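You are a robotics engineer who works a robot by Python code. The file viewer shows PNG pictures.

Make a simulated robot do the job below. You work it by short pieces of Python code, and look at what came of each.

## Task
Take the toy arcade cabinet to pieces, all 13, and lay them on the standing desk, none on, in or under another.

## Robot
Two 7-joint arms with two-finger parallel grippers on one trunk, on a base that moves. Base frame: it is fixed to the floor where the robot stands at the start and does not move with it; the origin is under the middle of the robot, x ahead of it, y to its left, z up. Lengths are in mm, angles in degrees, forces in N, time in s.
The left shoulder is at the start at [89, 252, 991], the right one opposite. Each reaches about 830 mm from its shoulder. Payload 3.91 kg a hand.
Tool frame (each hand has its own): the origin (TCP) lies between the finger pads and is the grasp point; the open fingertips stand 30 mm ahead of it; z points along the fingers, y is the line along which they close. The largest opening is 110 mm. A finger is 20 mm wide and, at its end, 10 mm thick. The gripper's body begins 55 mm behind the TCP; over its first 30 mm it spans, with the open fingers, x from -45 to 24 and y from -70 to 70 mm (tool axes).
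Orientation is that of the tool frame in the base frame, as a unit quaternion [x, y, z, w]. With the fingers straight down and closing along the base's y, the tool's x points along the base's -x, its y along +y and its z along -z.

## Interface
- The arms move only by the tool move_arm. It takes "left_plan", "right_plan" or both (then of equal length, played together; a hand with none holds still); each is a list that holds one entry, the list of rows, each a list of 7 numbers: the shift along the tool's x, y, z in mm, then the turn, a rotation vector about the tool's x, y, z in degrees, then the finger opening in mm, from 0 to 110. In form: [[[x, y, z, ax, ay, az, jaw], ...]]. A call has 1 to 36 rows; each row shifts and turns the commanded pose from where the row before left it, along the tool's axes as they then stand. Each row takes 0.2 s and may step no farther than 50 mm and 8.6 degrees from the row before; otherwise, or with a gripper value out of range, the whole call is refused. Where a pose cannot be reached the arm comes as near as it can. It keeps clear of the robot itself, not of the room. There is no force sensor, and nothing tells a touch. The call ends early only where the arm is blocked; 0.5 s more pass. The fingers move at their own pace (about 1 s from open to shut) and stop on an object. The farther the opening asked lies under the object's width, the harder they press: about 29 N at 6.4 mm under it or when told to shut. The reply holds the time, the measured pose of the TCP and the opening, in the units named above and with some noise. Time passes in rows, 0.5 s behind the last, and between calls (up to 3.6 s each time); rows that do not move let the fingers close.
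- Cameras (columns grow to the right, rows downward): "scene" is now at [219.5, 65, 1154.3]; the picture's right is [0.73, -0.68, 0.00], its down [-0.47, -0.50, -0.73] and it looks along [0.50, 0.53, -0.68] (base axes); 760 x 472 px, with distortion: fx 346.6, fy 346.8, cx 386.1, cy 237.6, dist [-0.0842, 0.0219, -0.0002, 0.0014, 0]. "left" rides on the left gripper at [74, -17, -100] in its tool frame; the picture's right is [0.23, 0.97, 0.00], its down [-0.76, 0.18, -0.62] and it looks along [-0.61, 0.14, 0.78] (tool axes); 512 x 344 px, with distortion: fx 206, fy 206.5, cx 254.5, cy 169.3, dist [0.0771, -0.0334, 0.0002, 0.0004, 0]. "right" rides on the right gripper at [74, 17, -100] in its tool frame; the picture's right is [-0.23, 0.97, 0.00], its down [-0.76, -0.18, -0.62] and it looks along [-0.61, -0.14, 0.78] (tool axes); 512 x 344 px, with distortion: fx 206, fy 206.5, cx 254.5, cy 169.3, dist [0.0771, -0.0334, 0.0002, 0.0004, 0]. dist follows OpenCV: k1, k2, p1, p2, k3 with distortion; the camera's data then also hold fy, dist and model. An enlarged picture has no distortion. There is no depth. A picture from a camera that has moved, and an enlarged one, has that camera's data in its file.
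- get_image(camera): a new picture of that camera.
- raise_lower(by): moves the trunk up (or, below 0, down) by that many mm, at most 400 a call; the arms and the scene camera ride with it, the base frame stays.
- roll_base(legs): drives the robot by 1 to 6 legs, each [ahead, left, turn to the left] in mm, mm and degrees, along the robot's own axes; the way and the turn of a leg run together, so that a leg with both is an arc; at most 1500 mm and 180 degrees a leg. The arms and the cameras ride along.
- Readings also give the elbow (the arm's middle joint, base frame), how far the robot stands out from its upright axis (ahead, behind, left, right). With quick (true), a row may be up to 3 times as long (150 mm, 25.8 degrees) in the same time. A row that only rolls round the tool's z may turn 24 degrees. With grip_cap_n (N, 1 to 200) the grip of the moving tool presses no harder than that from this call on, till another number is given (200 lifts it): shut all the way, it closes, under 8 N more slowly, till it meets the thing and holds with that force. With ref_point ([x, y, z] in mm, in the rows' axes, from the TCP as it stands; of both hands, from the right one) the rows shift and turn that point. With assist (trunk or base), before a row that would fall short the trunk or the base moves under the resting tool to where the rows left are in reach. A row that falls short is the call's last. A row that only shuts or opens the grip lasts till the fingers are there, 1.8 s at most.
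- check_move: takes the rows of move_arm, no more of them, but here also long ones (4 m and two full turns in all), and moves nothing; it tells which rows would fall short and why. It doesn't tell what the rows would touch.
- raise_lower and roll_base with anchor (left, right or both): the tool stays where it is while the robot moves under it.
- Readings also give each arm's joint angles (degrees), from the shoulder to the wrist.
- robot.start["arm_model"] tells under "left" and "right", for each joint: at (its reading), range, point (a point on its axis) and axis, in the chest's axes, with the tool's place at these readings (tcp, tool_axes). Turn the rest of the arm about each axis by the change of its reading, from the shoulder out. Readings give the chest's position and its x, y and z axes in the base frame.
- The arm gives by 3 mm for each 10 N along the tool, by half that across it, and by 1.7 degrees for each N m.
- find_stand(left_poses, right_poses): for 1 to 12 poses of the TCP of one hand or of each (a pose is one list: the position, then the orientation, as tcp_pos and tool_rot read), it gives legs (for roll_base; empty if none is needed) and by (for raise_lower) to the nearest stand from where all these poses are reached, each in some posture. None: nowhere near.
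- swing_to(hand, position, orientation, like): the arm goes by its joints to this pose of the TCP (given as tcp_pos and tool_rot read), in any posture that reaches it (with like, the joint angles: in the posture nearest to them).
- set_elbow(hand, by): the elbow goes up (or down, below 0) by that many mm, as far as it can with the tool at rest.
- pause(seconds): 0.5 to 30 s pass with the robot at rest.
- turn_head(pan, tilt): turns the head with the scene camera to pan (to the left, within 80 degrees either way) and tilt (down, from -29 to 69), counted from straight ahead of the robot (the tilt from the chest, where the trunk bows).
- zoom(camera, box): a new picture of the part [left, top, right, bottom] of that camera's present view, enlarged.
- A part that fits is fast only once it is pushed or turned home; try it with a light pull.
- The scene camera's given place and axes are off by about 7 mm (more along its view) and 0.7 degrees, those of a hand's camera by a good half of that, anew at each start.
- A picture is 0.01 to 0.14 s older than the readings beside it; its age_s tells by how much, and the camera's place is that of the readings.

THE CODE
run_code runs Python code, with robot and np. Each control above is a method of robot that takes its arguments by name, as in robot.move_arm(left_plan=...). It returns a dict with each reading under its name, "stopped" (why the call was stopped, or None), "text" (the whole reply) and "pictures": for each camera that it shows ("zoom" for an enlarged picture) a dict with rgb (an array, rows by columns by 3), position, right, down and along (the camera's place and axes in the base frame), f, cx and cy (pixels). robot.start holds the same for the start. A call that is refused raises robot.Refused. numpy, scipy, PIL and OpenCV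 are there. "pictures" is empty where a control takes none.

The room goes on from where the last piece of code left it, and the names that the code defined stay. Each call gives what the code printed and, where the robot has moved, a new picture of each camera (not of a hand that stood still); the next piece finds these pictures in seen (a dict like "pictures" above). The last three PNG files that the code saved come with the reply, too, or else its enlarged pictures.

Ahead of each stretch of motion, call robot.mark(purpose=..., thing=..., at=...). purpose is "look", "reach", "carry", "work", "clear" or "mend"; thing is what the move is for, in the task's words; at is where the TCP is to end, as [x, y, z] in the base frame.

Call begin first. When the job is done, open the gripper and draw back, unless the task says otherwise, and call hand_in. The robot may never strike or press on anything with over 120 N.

Request:
begin()

```text
The code runs in /workdir/runs/start0.
clock: 0.0
left_tcp_pos: [323.5, 418.7, 1002.4]
left_tool_rot: [0.0, 1.0, 0.001, -0.001]
left_width: 109.8
left_joint angles: [63.0, 110.2, 2.3, 124.8, 122.8, -102.8, 34.1]
left_elbow: [64.7, 566.3, 1108.9]
right_tcp_pos: [451.6, -347.1, 1008.8]
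right_tool_rot: [0.0, 1.0, 0.0, 0.0]
right_width: 110.1
right_joint angles: [5.9, 121.7, 51.2, 107.5, 120.8, -96.1, 40.6]
right_elbow: [203.6, -521.7, 1151.7]
trunk travel left (down, up): [-250.0, 264.0]
robot x, y, heading: [-2.9, -2.6, 0.2]
stands out: [504.0, 321.0, 642.0, 602.0]
chest position: [73.6, -0.5, 1002.6]
chest axes: [[0.8068, 0.0, -0.5908], [0.0, 1.0, 0.0], [0.5908, 0.0, 0.8068]]
head pan, tilt: [47.2, 43.2]
at 0 s; pictures: scene, right, left
```

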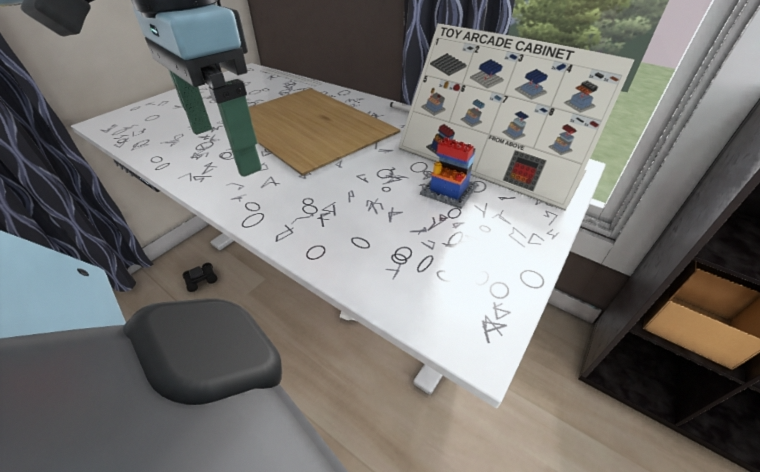

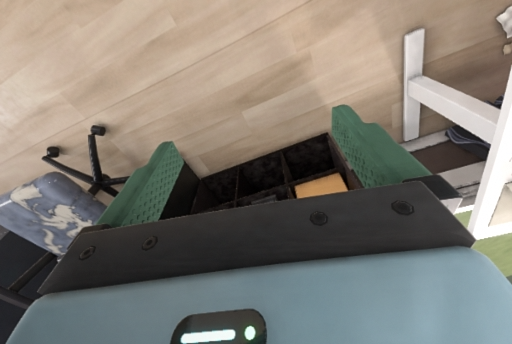

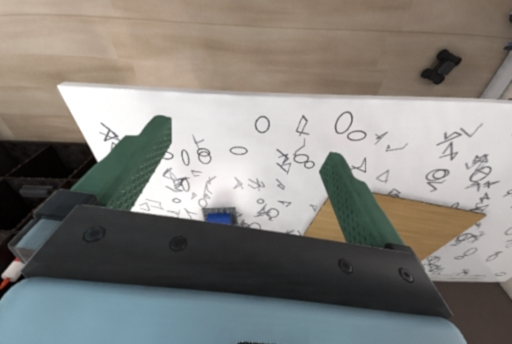

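```python
print(robot.start.keys())
print({k:v for k,v in robot.start.items() if k not in ('pictures','text')})
for c,p in robot.start['pictures'].items(): print(c,{k:v for k,v in p.items() if k!='rgb'})
r=robot.zoom(camera='scene',box=[390,10,650,220])
r=robot.zoom(camera='scene',box=[405,120,505,220])
print({k:v for k,v in r['pictures']['zoom'].items() if k!='rgb'})
```

```text
dict_keys(['stopped', 'text', 'clock', 'left_tcp_pos', 'left_tool_rot', 'left_width', 'left_joint angles', 'left_elbow', 'right_tcp_pos', 'right_tool_rot', 'right_width', 'right_joint angles', 'right_elbow', 'trunk travel left (down, up)', 'robot x, y, heading', 'stands out', 'chest position', 'chest axes', 'head pan, tilt', 'pictures', 'arm_model'])
{'stopped': None, 'clock': 0.0, 'left_tcp_pos': [323.5, 418.7, 1002.4], 'left_tool_rot': [0.0, 1.0, 0.001, -0.001], 'left_width': 109.8, 'left_joint angles': [63.0, 110.2, 2.3, 124.8, 122.8, -102.8, 34.1], 'left_elbow': [64.7, 566.3, 1108.9], 'right_tcp_pos': [451.6, -347.1, 1008.8], 'right_tool_rot': [0.0, 1.0, 0.0, 0.0], 'right_width': 110.1, 'right_joint angles': [5.9, 121.7, 51.2, 107.5, 120.8, -96.1, 40.6], 'right_elbow': [203.6, -521.7, 1151.7], 'trunk travel left (down, up)': [-250.0, 264.0], 'robot x, y, heading': [-2.9, -2.6, 0.2], 'stands out': [504.0, 321.0, 642.0, 602.0], 'chest position': [73.6, -0.5, 1002.6], 'chest axes': [[0.8068, 0.0, -0.5908], [0.0, 1.0, 0.0], [0.5908, 0.0, 0.8068]], 'head pan, tilt': [47.2, 43.2], 'arm_model': {'left': {'at': [62.97, 110.18, 2.35, 124.81, 122.81, -102.81, 34.12], 'range': [[-66.0, 170.0], [-23.0, 147.0], [-147.0, 147.0], [2.0, 144.0], [-164.0, 164.0], [-115.0, 115.0], [-172.0, 172.0]], 'point': [[20.0, 182.0, 0.0], [20.0, 252.0, 0.0], [-10.7, 345.7, 15.7], [-69.6, 564.0, 79.4], [-18.9, 533.0, 163.2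], [89.8, 418.7, 300.2], [122.3, 418.7, 255.8]], 'axis': [[0.0, -1.0, 0.0], [0.4545, 0.0, 0.8907], [0.3072, -0.9386, -0.1568], [0.854, 0.3446, -0.3898], [-0.5201, 0.5474, -0.6556], [-0.4522, -0.8277, -0.3323], [-0.5912, -0.0008, 0.8065]], 'slides': [False, False, False, False, False, False, False], 'tcp': [202.1, 418.8, 147.0], 'tool_axes': [[-0.8065, 0.0002, -0.5912], [-0.0003, 1.0, 0.0008], [0.5912, 0.0008, -0.8065]]}, 'right': {'at': [5.88, 121.71, 51.18, 107.5, 120.81, -96.14, 40.62], 'range': [[-66.0, 170.0], [-23.0, 147.0], [-147.0, 147.0], [2.0, 144.0], [-164.0, 164.0], [-115.0, 115.0], [-172.0, 172.0]], 'point': [[20.0, -182.0, 0.0], [20.0, -252.0, 0.0], [14.6, -336.9, 52.2], [18.8, -522.8, 195.7], [75.9, -479.9, 269.6], [190.0, -344.9, 380.9], [222.5, -344.9, 336.5]], 'axis': [[0.0, -1.0, 0.0], [-0.9947, 0.0, -0.1024], [-0.0538, -0.8507, 0.5229], [-0.8297, 0.3295, 0.4507], [0.5461, 0.6464, 0.5328], [0.5244, -0.7598, 0.3843], [0.5911, 0.0001, -0.8066]], 'slides': [False, False, False, False, False, False, False], 'tcp': [302.3, -344.9, 227.6], 'tool_axes': [[-0.8066, 0.0011, -0.5911], [0.0009, 1.0, 0.0007], [0.5911, 0.0001, -0.8066]]}}}
scene {'position': array([ 219.5,   65. , 1154.3]), 'right': array([ 0.7332, -0.6801,  0.    ]), 'down': array([-0.4657, -0.502 , -0.7288]), 'along': array([ 0.4956,  0.5343, -0.6847]), 'f': 346.6, 'cx': 386.1, 'cy': 237.6, 'fy': 346.8, 'dist': array([-0.0842,  0.0219, -0.0002,  0.0014,  0.    ]), 'model': 'radial', 'age_s': 0.033}
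right {'position': array([ 378.1, -326.6, 1108.7]), 'right': array([ 0.2288,  0.9735, -0.0015]), 'down': array([ 0.7611, -0.1779,  0.6237]), 'along': array([ 0.6069, -0.1439, -0.7816]), 'f': 206.0, 'cx': 254.5, 'cy': 169.3, 'fy': 206.5, 'dist': array([ 0.0771, -0.0334,  0.0002,  0.0004,  0.    ]), 'model': 'radial', 'age_s': 0.047}
left {'position': array([ 250.8,  402.8, 1102.3]), 'right': array([-0.2271,  0.9739,  0.0025]), 'down': array([0.761 , 0.1758, 0.6244]), 'along': array([ 0.6077,  0.1437, -0.7811]), 'f': 206.0, 'cx': 254.5, 'cy': 169.3, 'fy': 206.5, 'dist': array([ 0.0771, -0.0334,  0.0002,  0.0004,  0.    ]), 'model': 'radial', 'age_s': 0.037}
{'position': array([ 219.5,   65. , 1154.3]), 'right': array([ 0.7332, -0.6801,  0.    ]), 'down': array([-0.4657, -0.502 , -0.7288]), 'along': array([ 0.4956,  0.5343, -0.6847]), 'f': 1603.7, 'cx': 56.3, 'cy': 553.9, 'age_s': 0.033}
at 0 s; pictures: 002_zoom.png, 003_zoom.png
```

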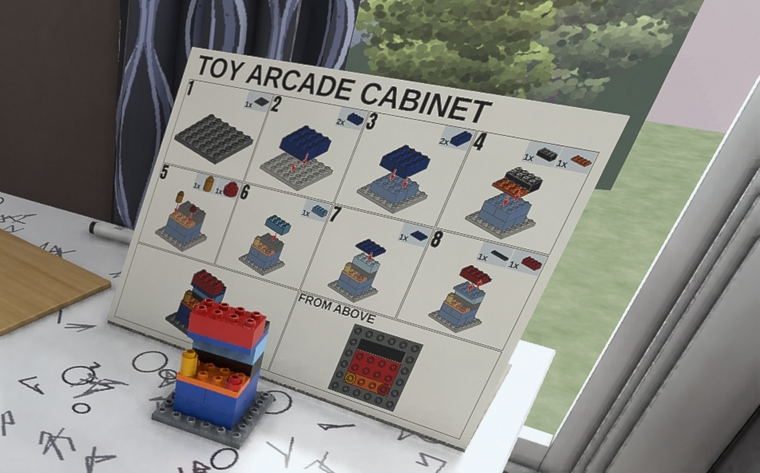

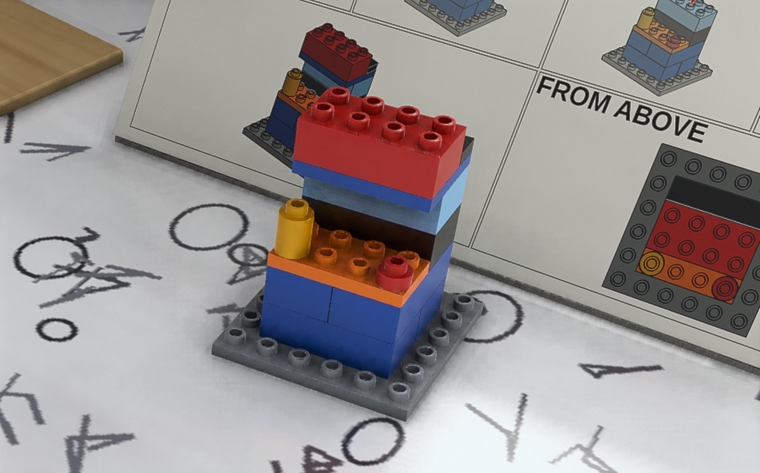

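```python
from PIL import Image
def Z(box,name,cam='scene',scale=None):
    r=robot.zoom(camera=cam,box=box)
    p=r['pictures']['zoom']
    im=Image.fromarray(p['rgb'])
    if scale: im=im.resize((int(im.width*scale),int(im.height*scale)),Image.LANCZOS)
    im.save(name)
    return p
a=Z([420,35,530,100],'a.png',scale=1.6)
a=Z([510,50,630,125],'b.png',scale=1.6)
a=Z([410,75,510,135],'c.png',scale=1.6)
```

```text
at 0 s; pictures: a.png, b.png, c.png
```

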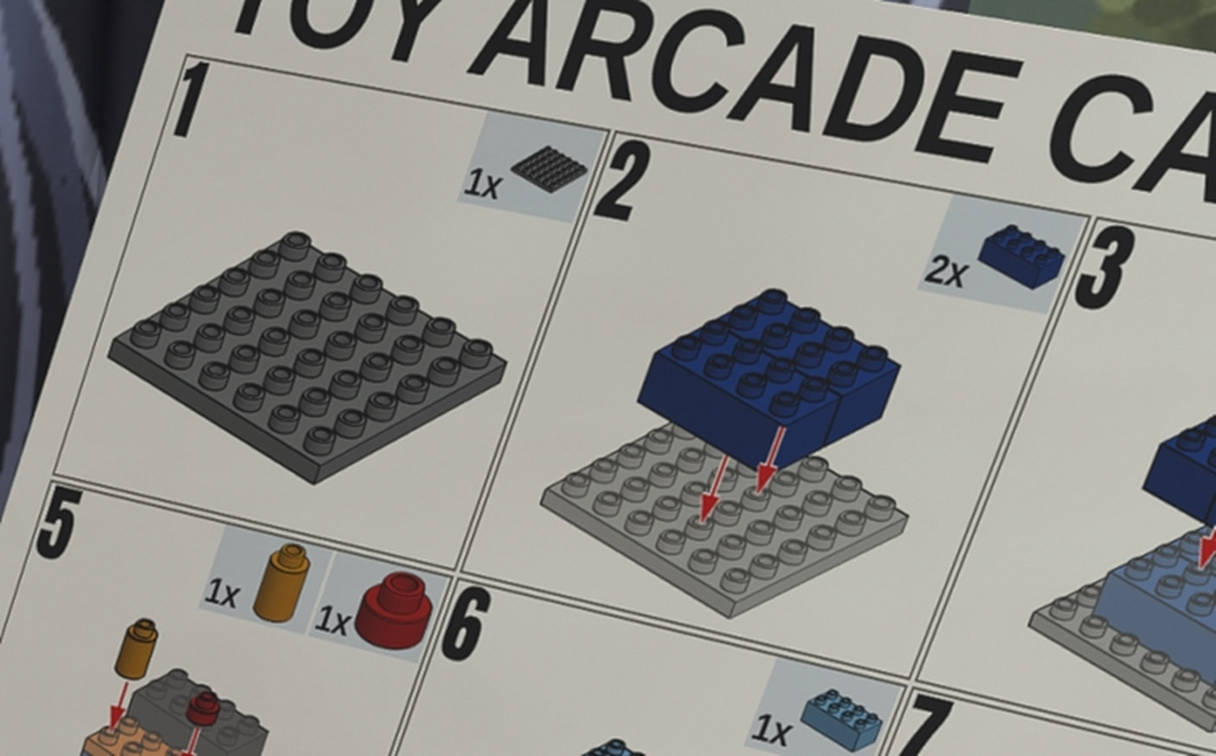

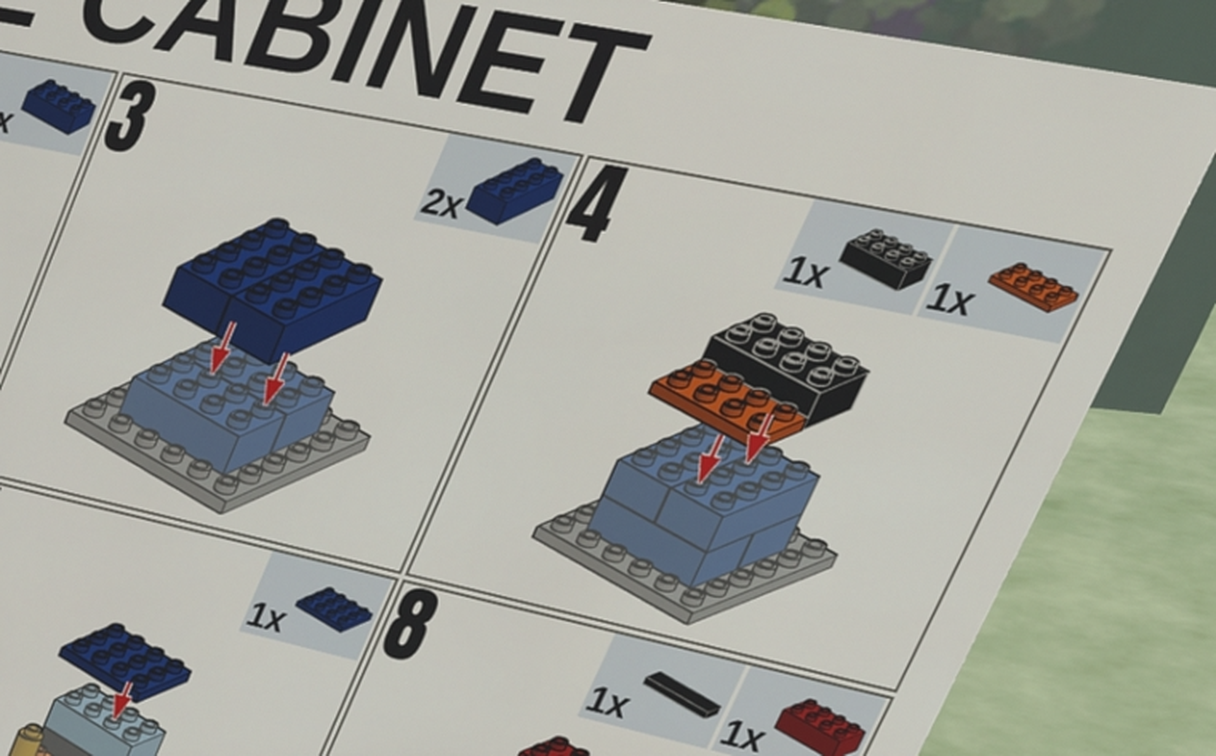

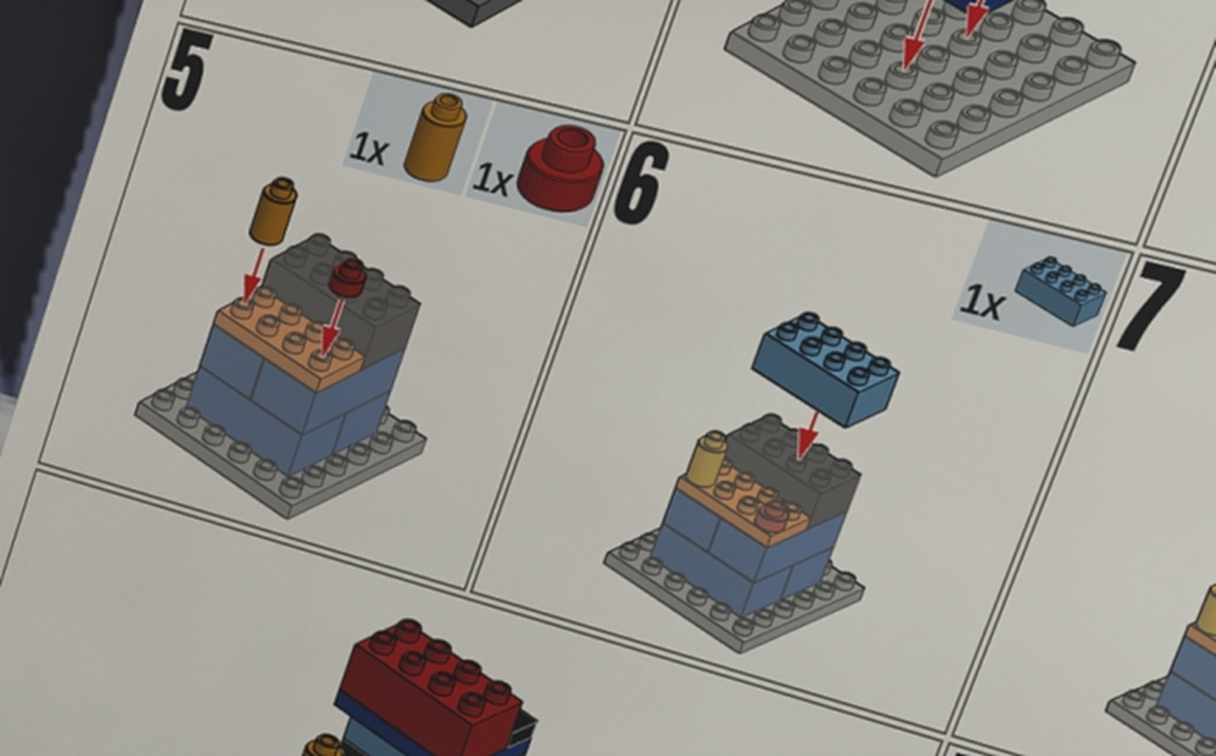

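```python
a=Z([495,95,610,165],'a.png',scale=1.6)
a=Z([480,135,580,200],'b.png',scale=1.6)
z0=Z([412,130,492,210],'c.png',scale=1.6)
```

```text
at 0 s; pictures: a.png, b.png, c.png
```

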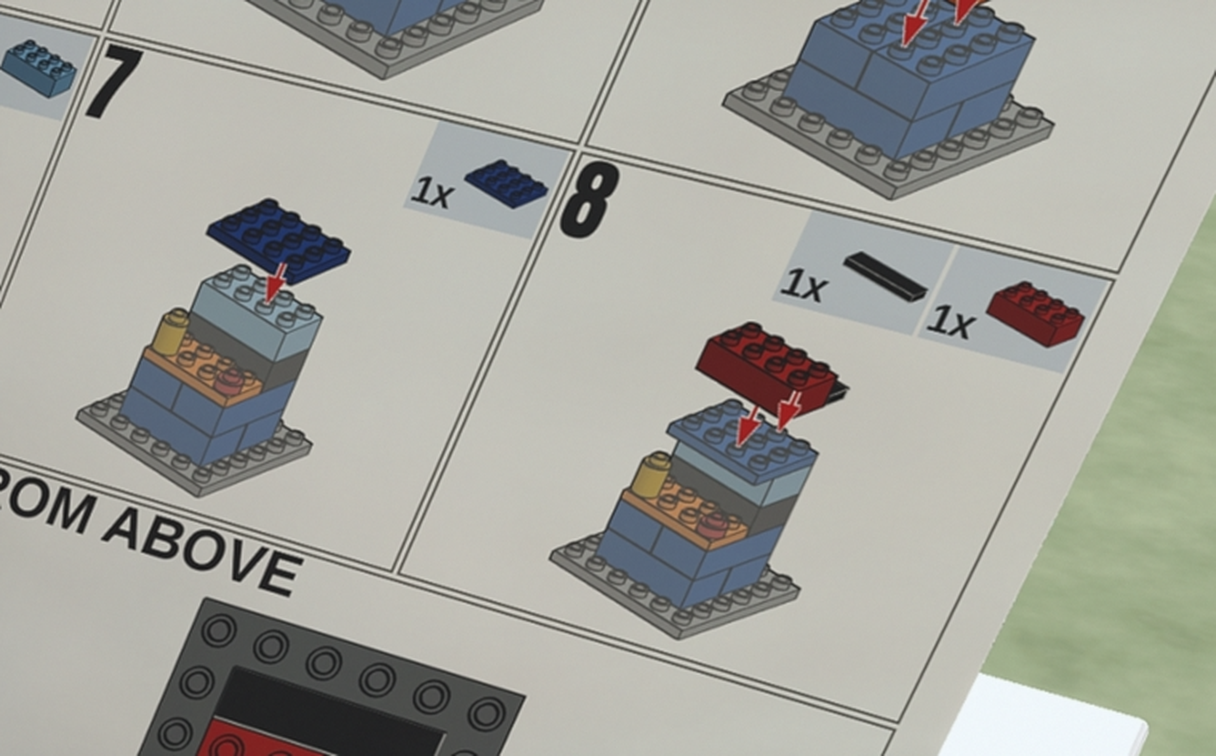

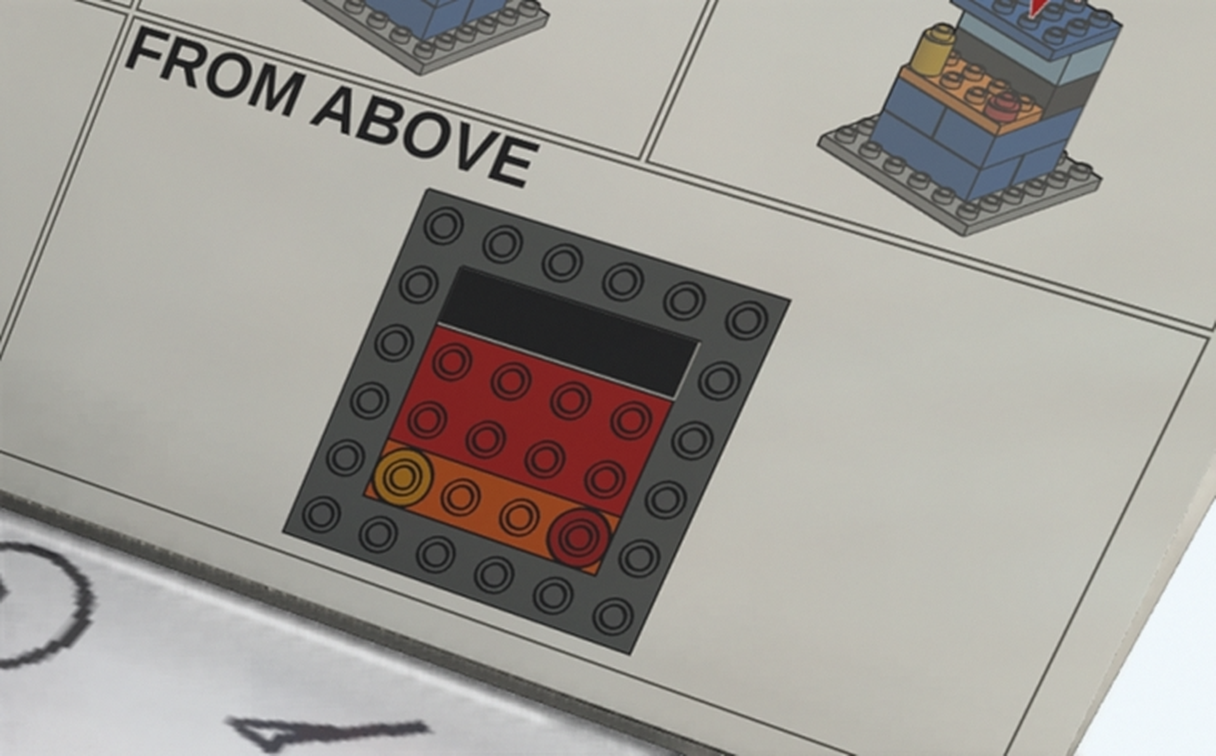

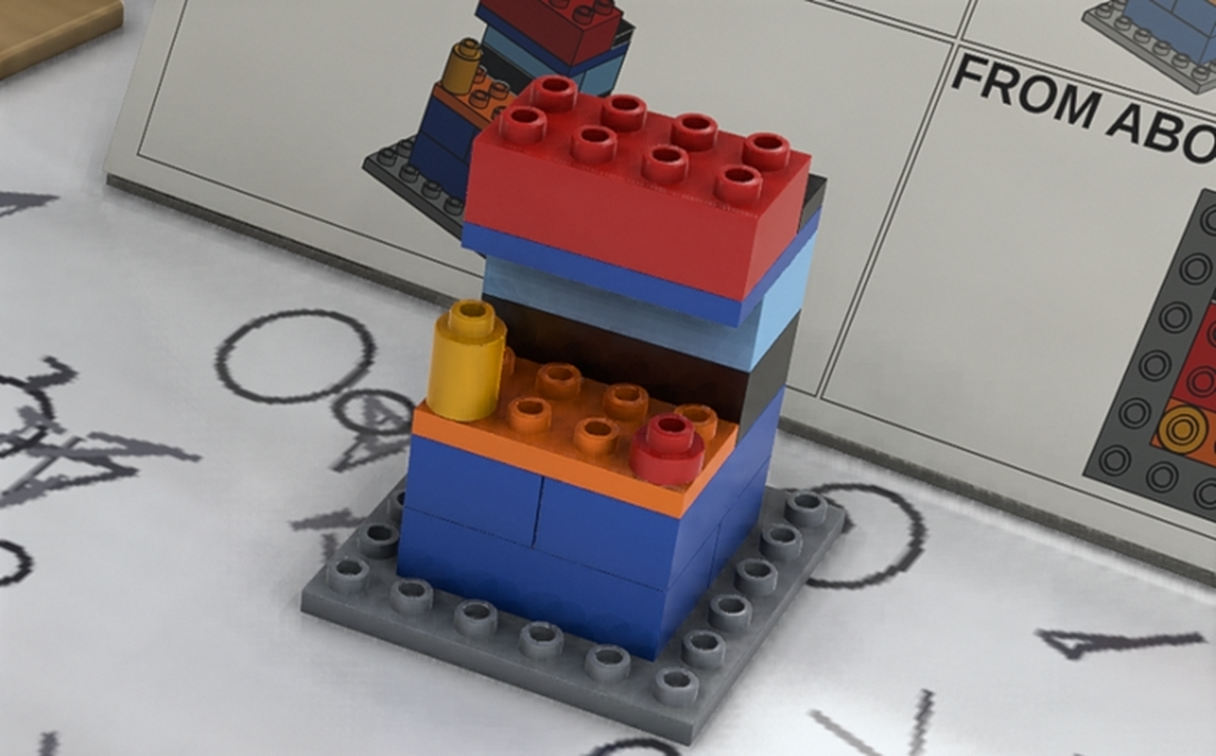

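```python
import cv2
from scipy.optimize import least_squares
from scipy.spatial.transform import Rotation as Rot
np.set_printoptions(precision=2,suppress=True,linewidth=150)
def proj(p,X):
    X=np.atleast_2d(X)-p['position']
    x=X@p['right']/(X@p['along']); y=X@p['down']/(X@p['along'])
    if 'dist' in p and p['dist'] is not None:
        k1,k2,p1,p2,k3=p['dist']; r2=x*x+y*y
        k=1+k1*r2+k2*r2*r2+k3*r2**3
        x,y=x*k+2*p1*x*y+p2*(r2+2*x*x), y*k+p1*(r2+2*y*y)+2*p2*x*y
    return np.c_[p['f']*x+p['cx'],p.get('fy',p['f'])*y+p['cy']]
def ray(p,uv):
    uv=np.atleast_2d(np.array(uv,float))
    K=np.array([[p['f'],0,p['cx']],[0,p.get('fy',p['f']),p['cy']],[0,0,1]])
    d=np.array(p['dist'],float) if 'dist' in p else np.zeros(5)
    n=cv2.undistortPointsIter(uv.reshape(-1,1,2),K,d,None,None,(3,50,1e-9)).reshape(-1,2)
    D=n[:,:1]*p['right']+n[:,1:]*p['down']+p['along']
    return D/np.linalg.norm(D,axis=1)[:,None]
def onz(p,uv,z):
    D=ray(p,uv); t=(z-p['position'][2])/D[:,2]
    return p['position']+D*t[:,None]
def tri(pairs):
    A=np.zeros((3,3));b=np.zeros(3)
    for p,uv in pairs:
        d=ray(p,uv)[0]; M=np.eye(3)-np.outer(d,d); A+=M;b+=M@p['position']
    X=np.linalg.solve(A,b)
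    return X,[np.linalg.norm(np.cross(X-p['position'],ray(p,uv)[0])) for p,uv in pairs]
S=robot.start['pictures']
pts=[];uv=[]
for i,q in enumerate([(348,568),(411,590),(475,610),(541,633),(607,656),(677,680)]): pts.append((i-2.5,-2.5,0));uv.append(q)
for i,q in enumerate([(704,642),(730,606),(755,570),(781,535),(805,502)]): pts.append((2.5,i-1.5,0));uv.append(q)
for i,q in enumerate([(523,117),(593,137),(665,157),(739,177)]): pts.append((i-1.5,-0.5,1));uv.append(q)
for i,q in enumerate([(554,87),(623,105),(694,125),(767,145)]): pts.append((i-1.5,0.5,1));uv.append(q)
pts=np.array(pts,float);uv=(np.array(uv,float)+.5)/1.6-.5
def res(x,P=16):
    c,s=np.cos(x[3]),np.sin(x[3])
    X=np.c_[x[0]+P*(c*pts[:,0]-s*pts[:,1]),x[1]+P*(s*pts[:,0]+c*pts[:,1]),x[2]+pts[:,2]*x[4]]
    return (proj(z0,X)-uv).ravel()
f=least_squares(res,[600,350,800,-1.5,100]);print(f.x,np.degrees(f.x[3]),np.abs(f.fun).max())
print('desk corner',tri([(S['scene'],(499,403)),(S['left'],(57,84))]))
print('board corner',tri([(S['scene'],(304,174)),(S['left'],(331,192))]))
zl=Z([180,185,260,240],'a.png',cam='left',scale=1.6)
Image.fromarray(S['scene']['rgb']).resize((1520,944),Image.LANCZOS).save('b.png')
Image.fromarray(S['left']['rgb']).resize((1536,1032),Image.LANCZOS).save('c.png')
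```

```text
[741.56 425.86 724.06  -1.3  102.34] -74.29448512900208 1.9223473486716784
desk corner (array([442.5 ,  91.28, 709.8 ]), [np.float64(3.91919133961094), np.float64(3.9191913396109737)])
board corner (array([526.5 , 645.43, 759.67]), [np.float64(12.50365687211431), np.float64(12.503656872114407)])
at 0 s; pictures: a.png, b.png, c.png
```

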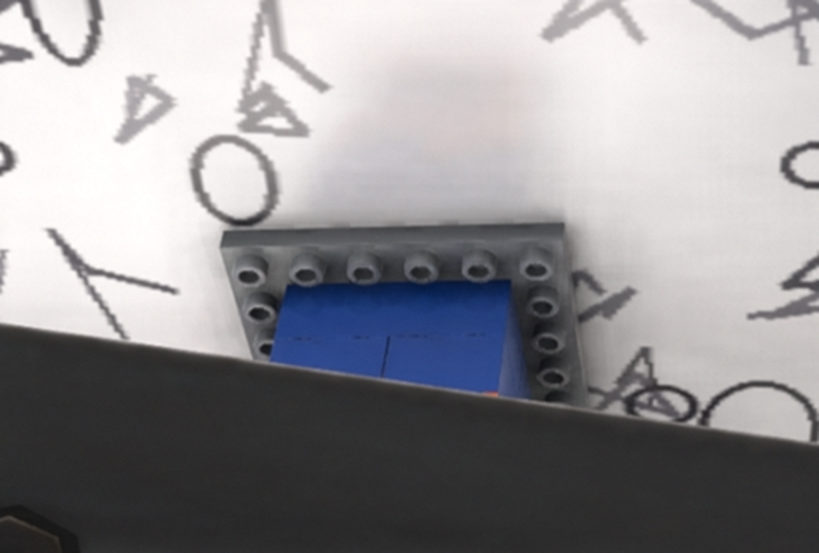

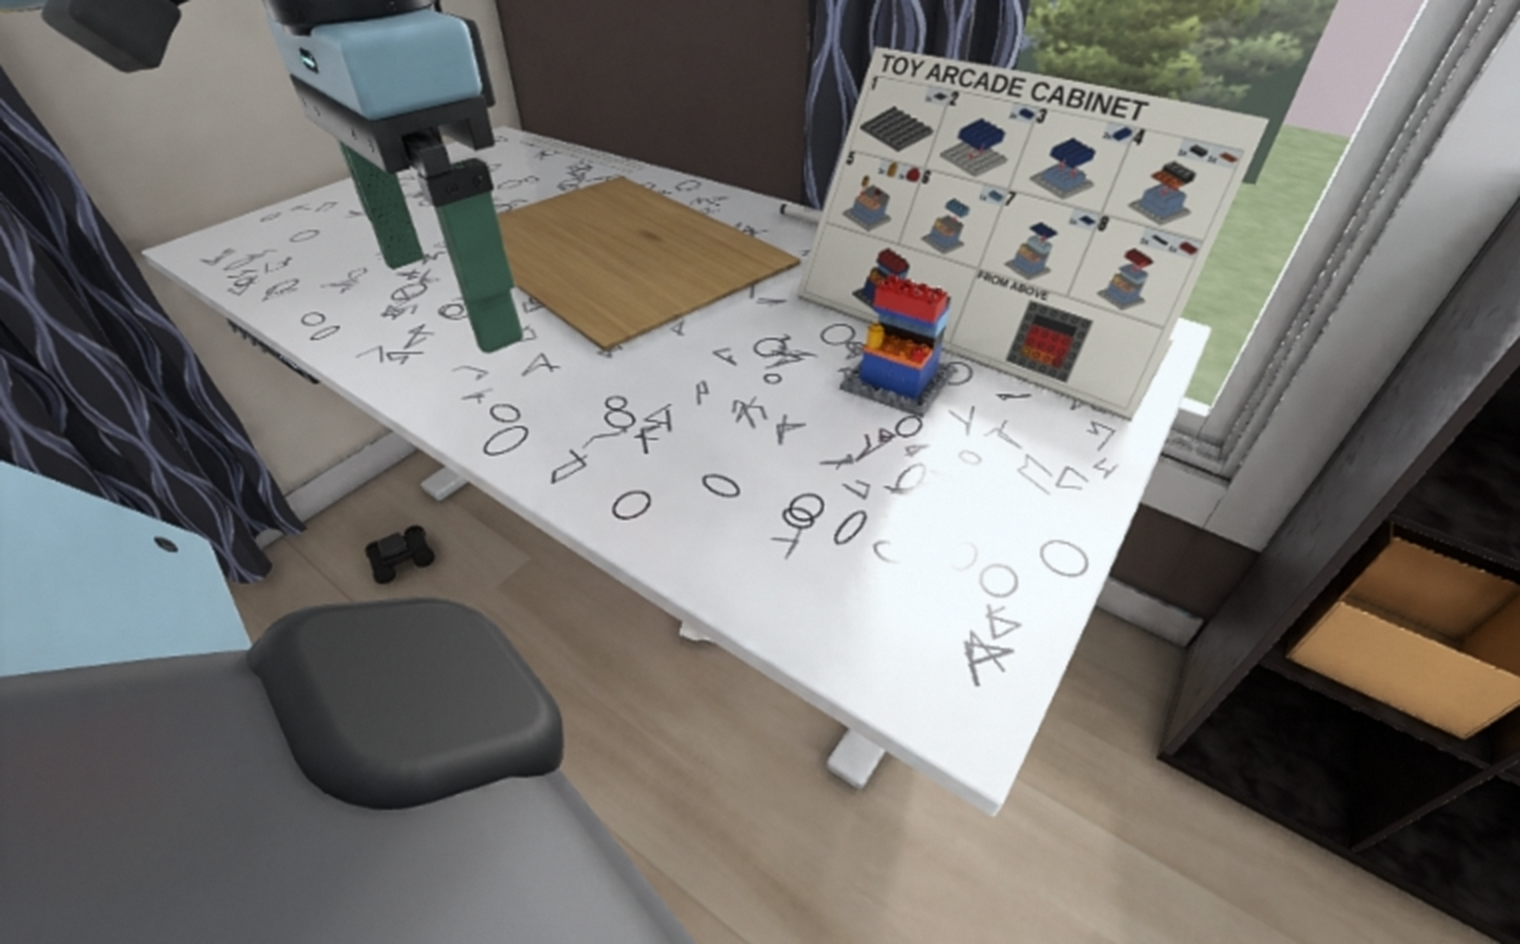

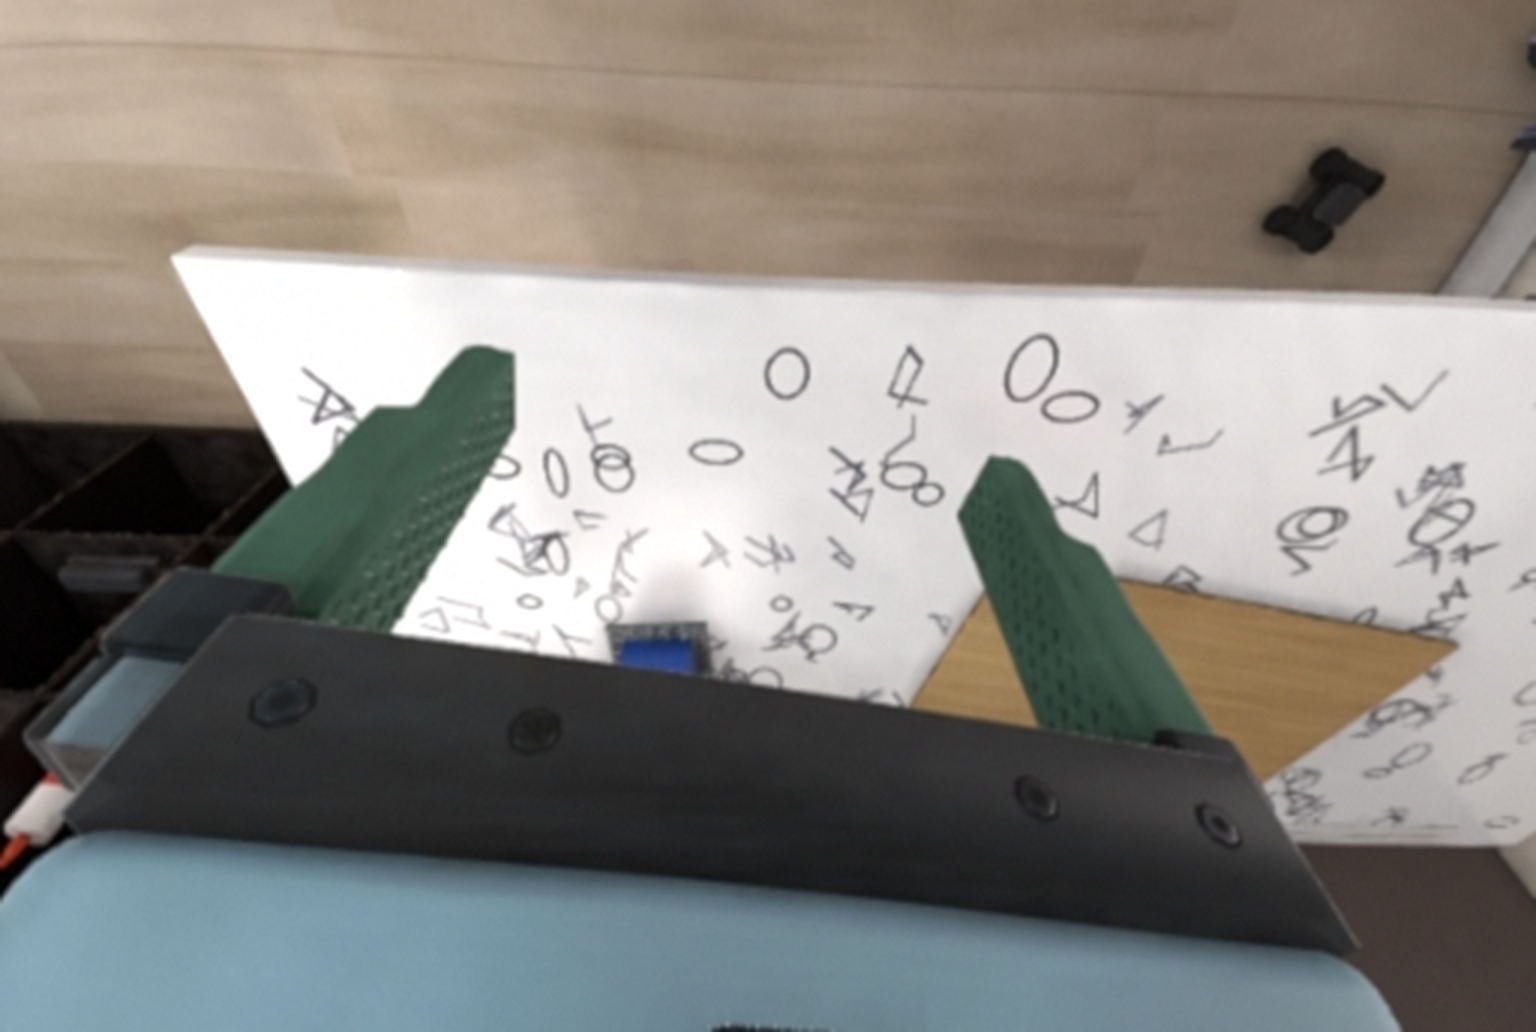

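```python
def s2(u,v,k): return ((u+.5)/k-.5,(v+.5)/k-.5)
for a,b in [((631,505),(786,373)),((720,486),(716,452)),((505,439),(1031,368)),((505,413),(1069,405)),((773,379),(781,604)),((850,526),(556,471)),((970,457),(529,602)),((995,808),(173,259))]:
    print(tri([(S['scene'],s2(*a,2)),(S['left'],s2(*b,3))]))
for a,b in [((348,568),(536,268)),((677,680),(248,273))]:
    print(tri([(z0,s2(*a,1.6)),(zl,s2(*b,1.6))]))
for n,q in dict(cornerFR=(995,808),cornerFL=(145,253),cornerBL=(505,128),cornerBR=(1210,325),cardL=(799,297),cardR=(1131,418),boardN=(606,348),boardR=(799,262),boardF=(620,178),pen=(785,210)).items():
    print(n,onz(S['scene'],s2(*q,2),715))
```

```text
(array([421.92, 459.43, 724.78]), [np.float64(6.549656477674899), np.float64(6.549656477674912)])
(array([493.9 , 425.4 , 724.66]), [np.float64(5.951893791726919), np.float64(5.951893791726954)])
(array([379.94, 609.34, 732.4 ]), [np.float64(7.49412802770703), np.float64(7.494128027707163)])
(array([398.08, 645.02, 734.18]), [np.float64(7.39734657841142), np.float64(7.3973465784113275)])
(array([633.74, 508.11, 730.48]), [np.float64(4.649894730647474), np.float64(4.6498947306475475)])
(array([542.34, 313.64, 721.92]), [np.float64(3.3591236347524), np.float64(3.3591236347524855)])
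(array([688.66, 295.03, 723.99]), [np.float64(3.042913403110169), np.float64(3.0429134031101346)])
(array([442.55,  92.41, 710.94]), [np.float64(6.6225099502986176), np.float64(6.6225099502986815)])
(array([683.38, 444.9 , 737.28]), [np.float64(3.909087250436696), np.float64(3.9090872504367193)])
(array([707.03, 370.73, 734.42]), [np.float64(3.290441647611532), np.float64(3.2904416476116687)])
cornerFR [[433.21  91.83 715.  ]]
cornerFL [[ 161.55 1450.29  715.  ]]
cornerBL [[ 854.52 1591.32  715.  ]]
cornerBR [[1128.55  236.83  715.  ]]
cardL [[790.1  630.58 715.  ]]
cardR [[869.7  218.92 715.  ]]
boardN [[542.66 698.66 715.  ]]
boardR [[859.79 701.58 715.  ]]
boardF [[ 861.55 1154.68  715.  ]]
pen [[972.32 848.07 715.  ]]
at 0 s; pictures: none, as the robot has not moved
```

```python
a=Z([90,130,470,410],'a.png',scale=1.6)
a=Z([0,0,300,190],'b.png',scale=1.6)
print('feet',onz(S['scene'],[(427,390),(218,247),(198,278)],20))
print('foot from right cam',onz(S['right'],[(414,30),(410,138)],30))
print('shelf',onz(S['scene'],[(582,378),(759,468)],0))
cardn=np.array([np.cos(np.radians(11)),np.sin(np.radians(11)),0])
for q in [(875,47),(1268,120)]:
    d=ray(S['scene'],s2(*q,2))[0]
    for z in (980,1000,1020): print(q,onz(S['scene'],s2(*q,2),z))
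Image.fromarray(S['right']['rgb']).resize((1280,860),Image.LANCZOS).save('c.png')
```

```text
feet [[ 640.67  321.46   20.  ]
 [ 411.42 1444.8    20.  ]
 [ 264.54 1319.41   20.  ]]
foot from right cam [[ 636.85  303.7    30.  ]
 [1195.24  405.5    30.  ]]
shelf [[1069.11  -22.42    0.  ]
 [1186.06 -525.64    0.  ]]
(875, 47) [[936.83 661.24 980.  ]]
(875, 47) [[ 854.52  592.82 1000.  ]]
(875, 47) [[ 772.21  524.41 1020.  ]]
(1268, 120) [[1002.01  241.58  980.  ]]
(1268, 120) [[ 912.22  221.32 1000.  ]]
(1268, 120) [[ 822.43  201.06 1020.  ]]
at 0 s; pictures: a.png, b.png, c.png
```

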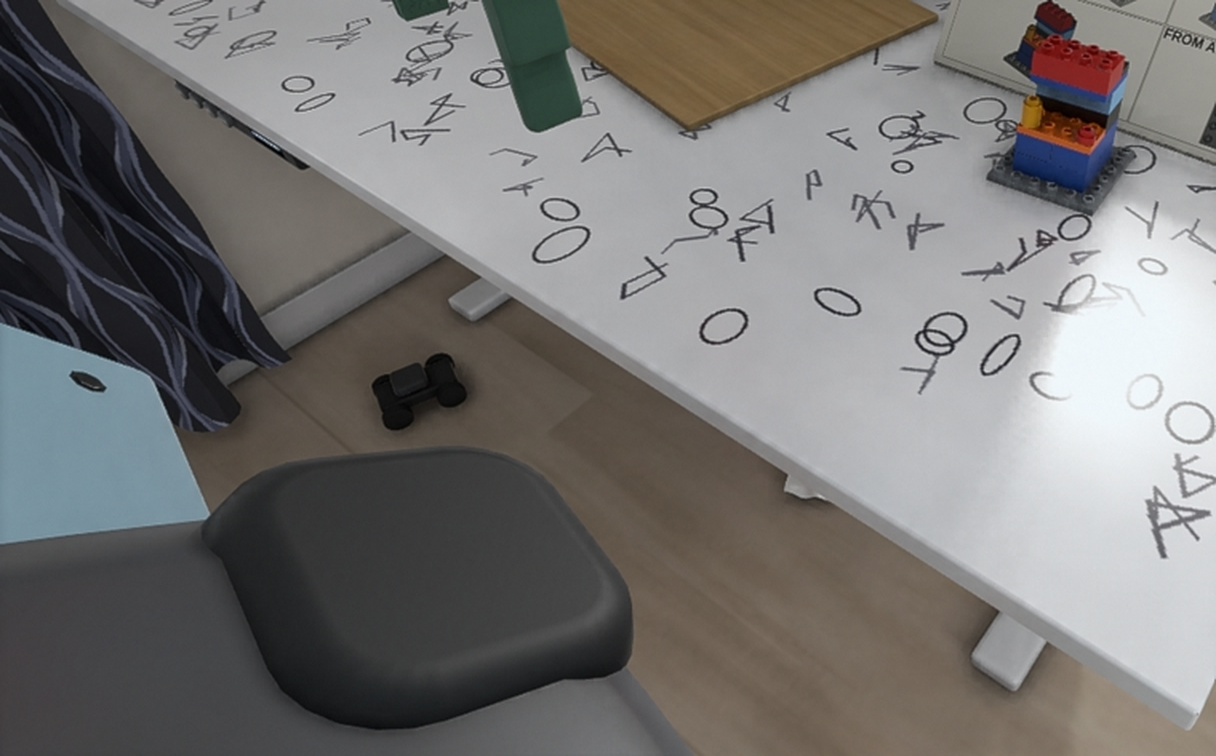

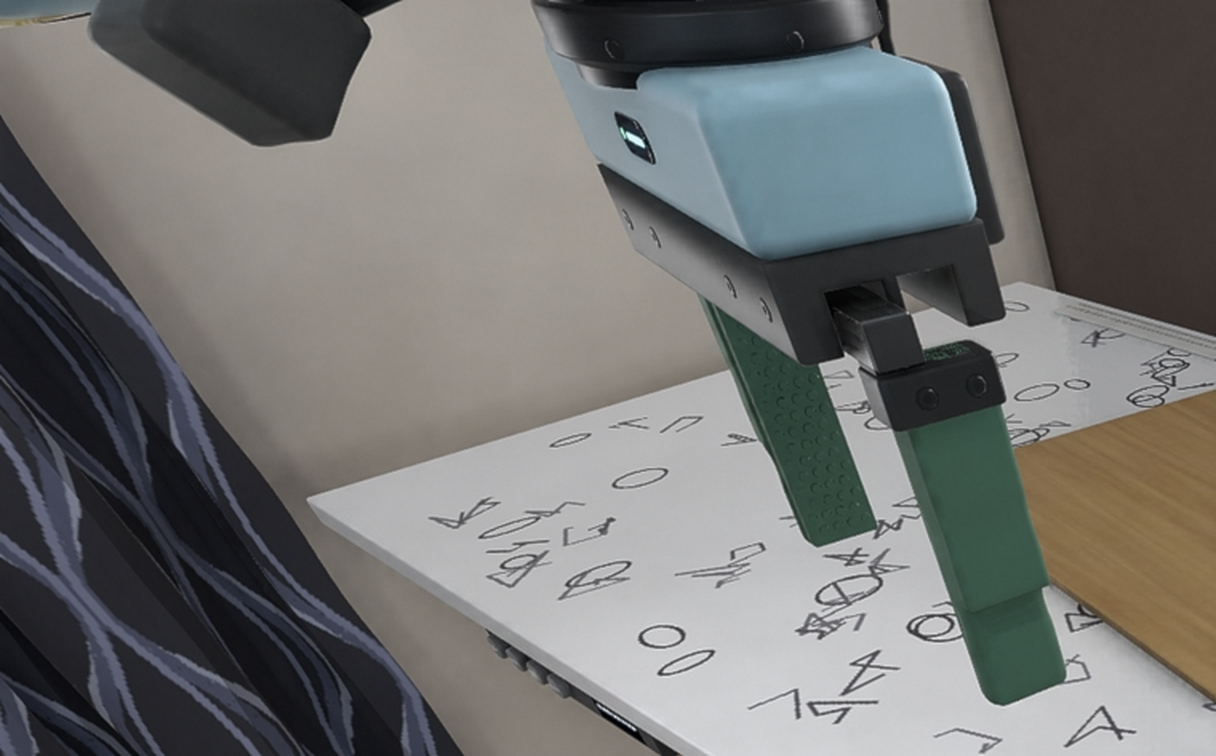

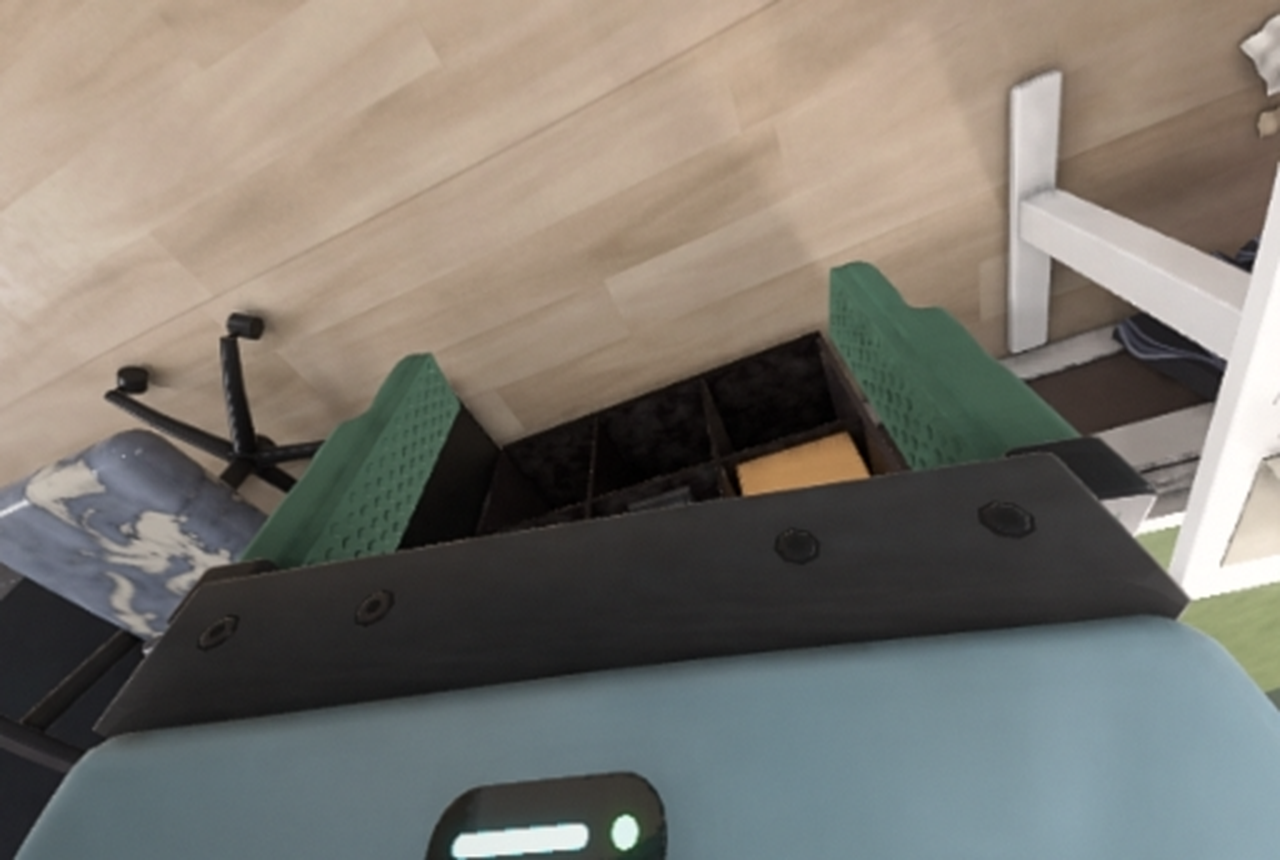

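```python
AM=robot.start['arm_model']
def fk(hand,q,cp,cA,full=False):
    m=AM[hand]; R=np.eye(3); t=np.zeros(3); P=[]
    for i in range(7):
        a=np.array(m['axis'][i]);a=a/np.linalg.norm(a);p=np.array(m['point'][i])
        P.append(R@p+t)
        Ri=Rot.from_rotvec(a*np.radians(q[i]-m['at'][i])).as_matrix()
        t=R@(p-Ri@p)+t; R=R@Ri
    C=np.array(cA).T
    pos=C@(R@np.array(m['tcp'])+t)+cp; Rt=C@R@np.array(m['tool_axes']).T
    if full: return pos,Rt,np.array([C@p+cp for p in P])
    return pos,Rt
st=robot.start
cp0=np.array(st['chest position']);cA0=np.array(st['chest axes'])
for h in ('left','right'):
    p,R,P=fk(h,st[h+'_joint angles'],cp0,cA0,True);print(p,P, np.linalg.norm(P[1]-P[3]),np.linalg.norm(P[5]-P[3]),np.linalg.norm(P[5]-p))
def ik(hand,pos,R,cp,cA,q0,wreg=0.02):
    rg=np.array(AM[hand]['range'],float); mid=rg.mean(1); half=(rg[:,1]-rg[:,0])/2
    def r(q):
        p,Rt=fk(hand,q,cp,cA)
        return np.r_[p-pos,300*Rot.from_matrix(Rt@R.T).as_rotvec(),wreg*50*((q-mid)/half)**3]
    f=least_squares(r,np.clip(q0,rg[:,0]+1,rg[:,1]-1),bounds=(rg[:,0],rg[:,1]))
    return f.x,np.linalg.norm(f.fun[:6]),np.min(np.minimum(f.x-rg[:,0],rg[:,1]-f.x))
# finger shape from the scene zoom (left hand, near finger)
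zb=Z([0,0,300,190],'b.png',scale=1.6)
Rl=Rot.from_quat(st['left_tool_rot']).as_matrix(); pl=np.array(st['left_tcp_pos'])
def onplane(p,uv,o,n):
    D=ray(p,uv); t=((o-p['position'])@n)/(D@n); return p['position']+D*t[:,None]
for y,qs in [(55,[(808,547),(876,530),(826,365),(760,420)]),(-65,[(992,704),(1067,686)]),(-70,[(968,612),(1049,585),(908,432),(1003,405)])]:
    X=onplane(zb,[s2(*q,1.6) for q in qs],pl+Rl[:,1]*y,Rl[:,1]); print(y,(X-pl)@Rl)
```

```text
[ 323.51  418.43 1001.79] [[  89.74  181.5   990.78]
 [  89.74  251.5   990.78]
 [  74.21  345.19 1021.61]
 [  64.26  563.47 1107.84]
 [ 154.7   532.52 1145.47]
 [ 323.41  418.31 1191.74]
 [ 323.4   418.32 1136.71]] 334.1797415470044 308.6598932683298 189.94864913271311
[ 452.08 -345.32 1007.84] [[  89.74 -182.5   990.78]
 [  89.74 -252.5   990.78]
 [ 116.2  -337.41 1036.09]
 [ 204.3  -523.33 1149.39]
 [ 294.01 -480.43 1175.35]
 [ 451.8  -345.42 1197.87]
 [ 451.86 -345.39 1142.85]] 334.11293877799653 308.63414923481287 190.02928304181017
55 [[ 21.44  55.    23.  ]
 [  0.9   55.    24.13]
 [ -2.07  55.   -25.07]
 [ 20.25  55.   -15.13]]
-65 [[ 19.47 -65.    22.75]
 [ -0.53 -65.    25.96]]
-70 [[ 19.35 -70.    -5.17]
 [ -1.35 -70.    -4.76]
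 [ 19.32 -70.   -47.71]
 [ -2.33 -70.   -47.95]]
at 0 s; pictures: b.png
```

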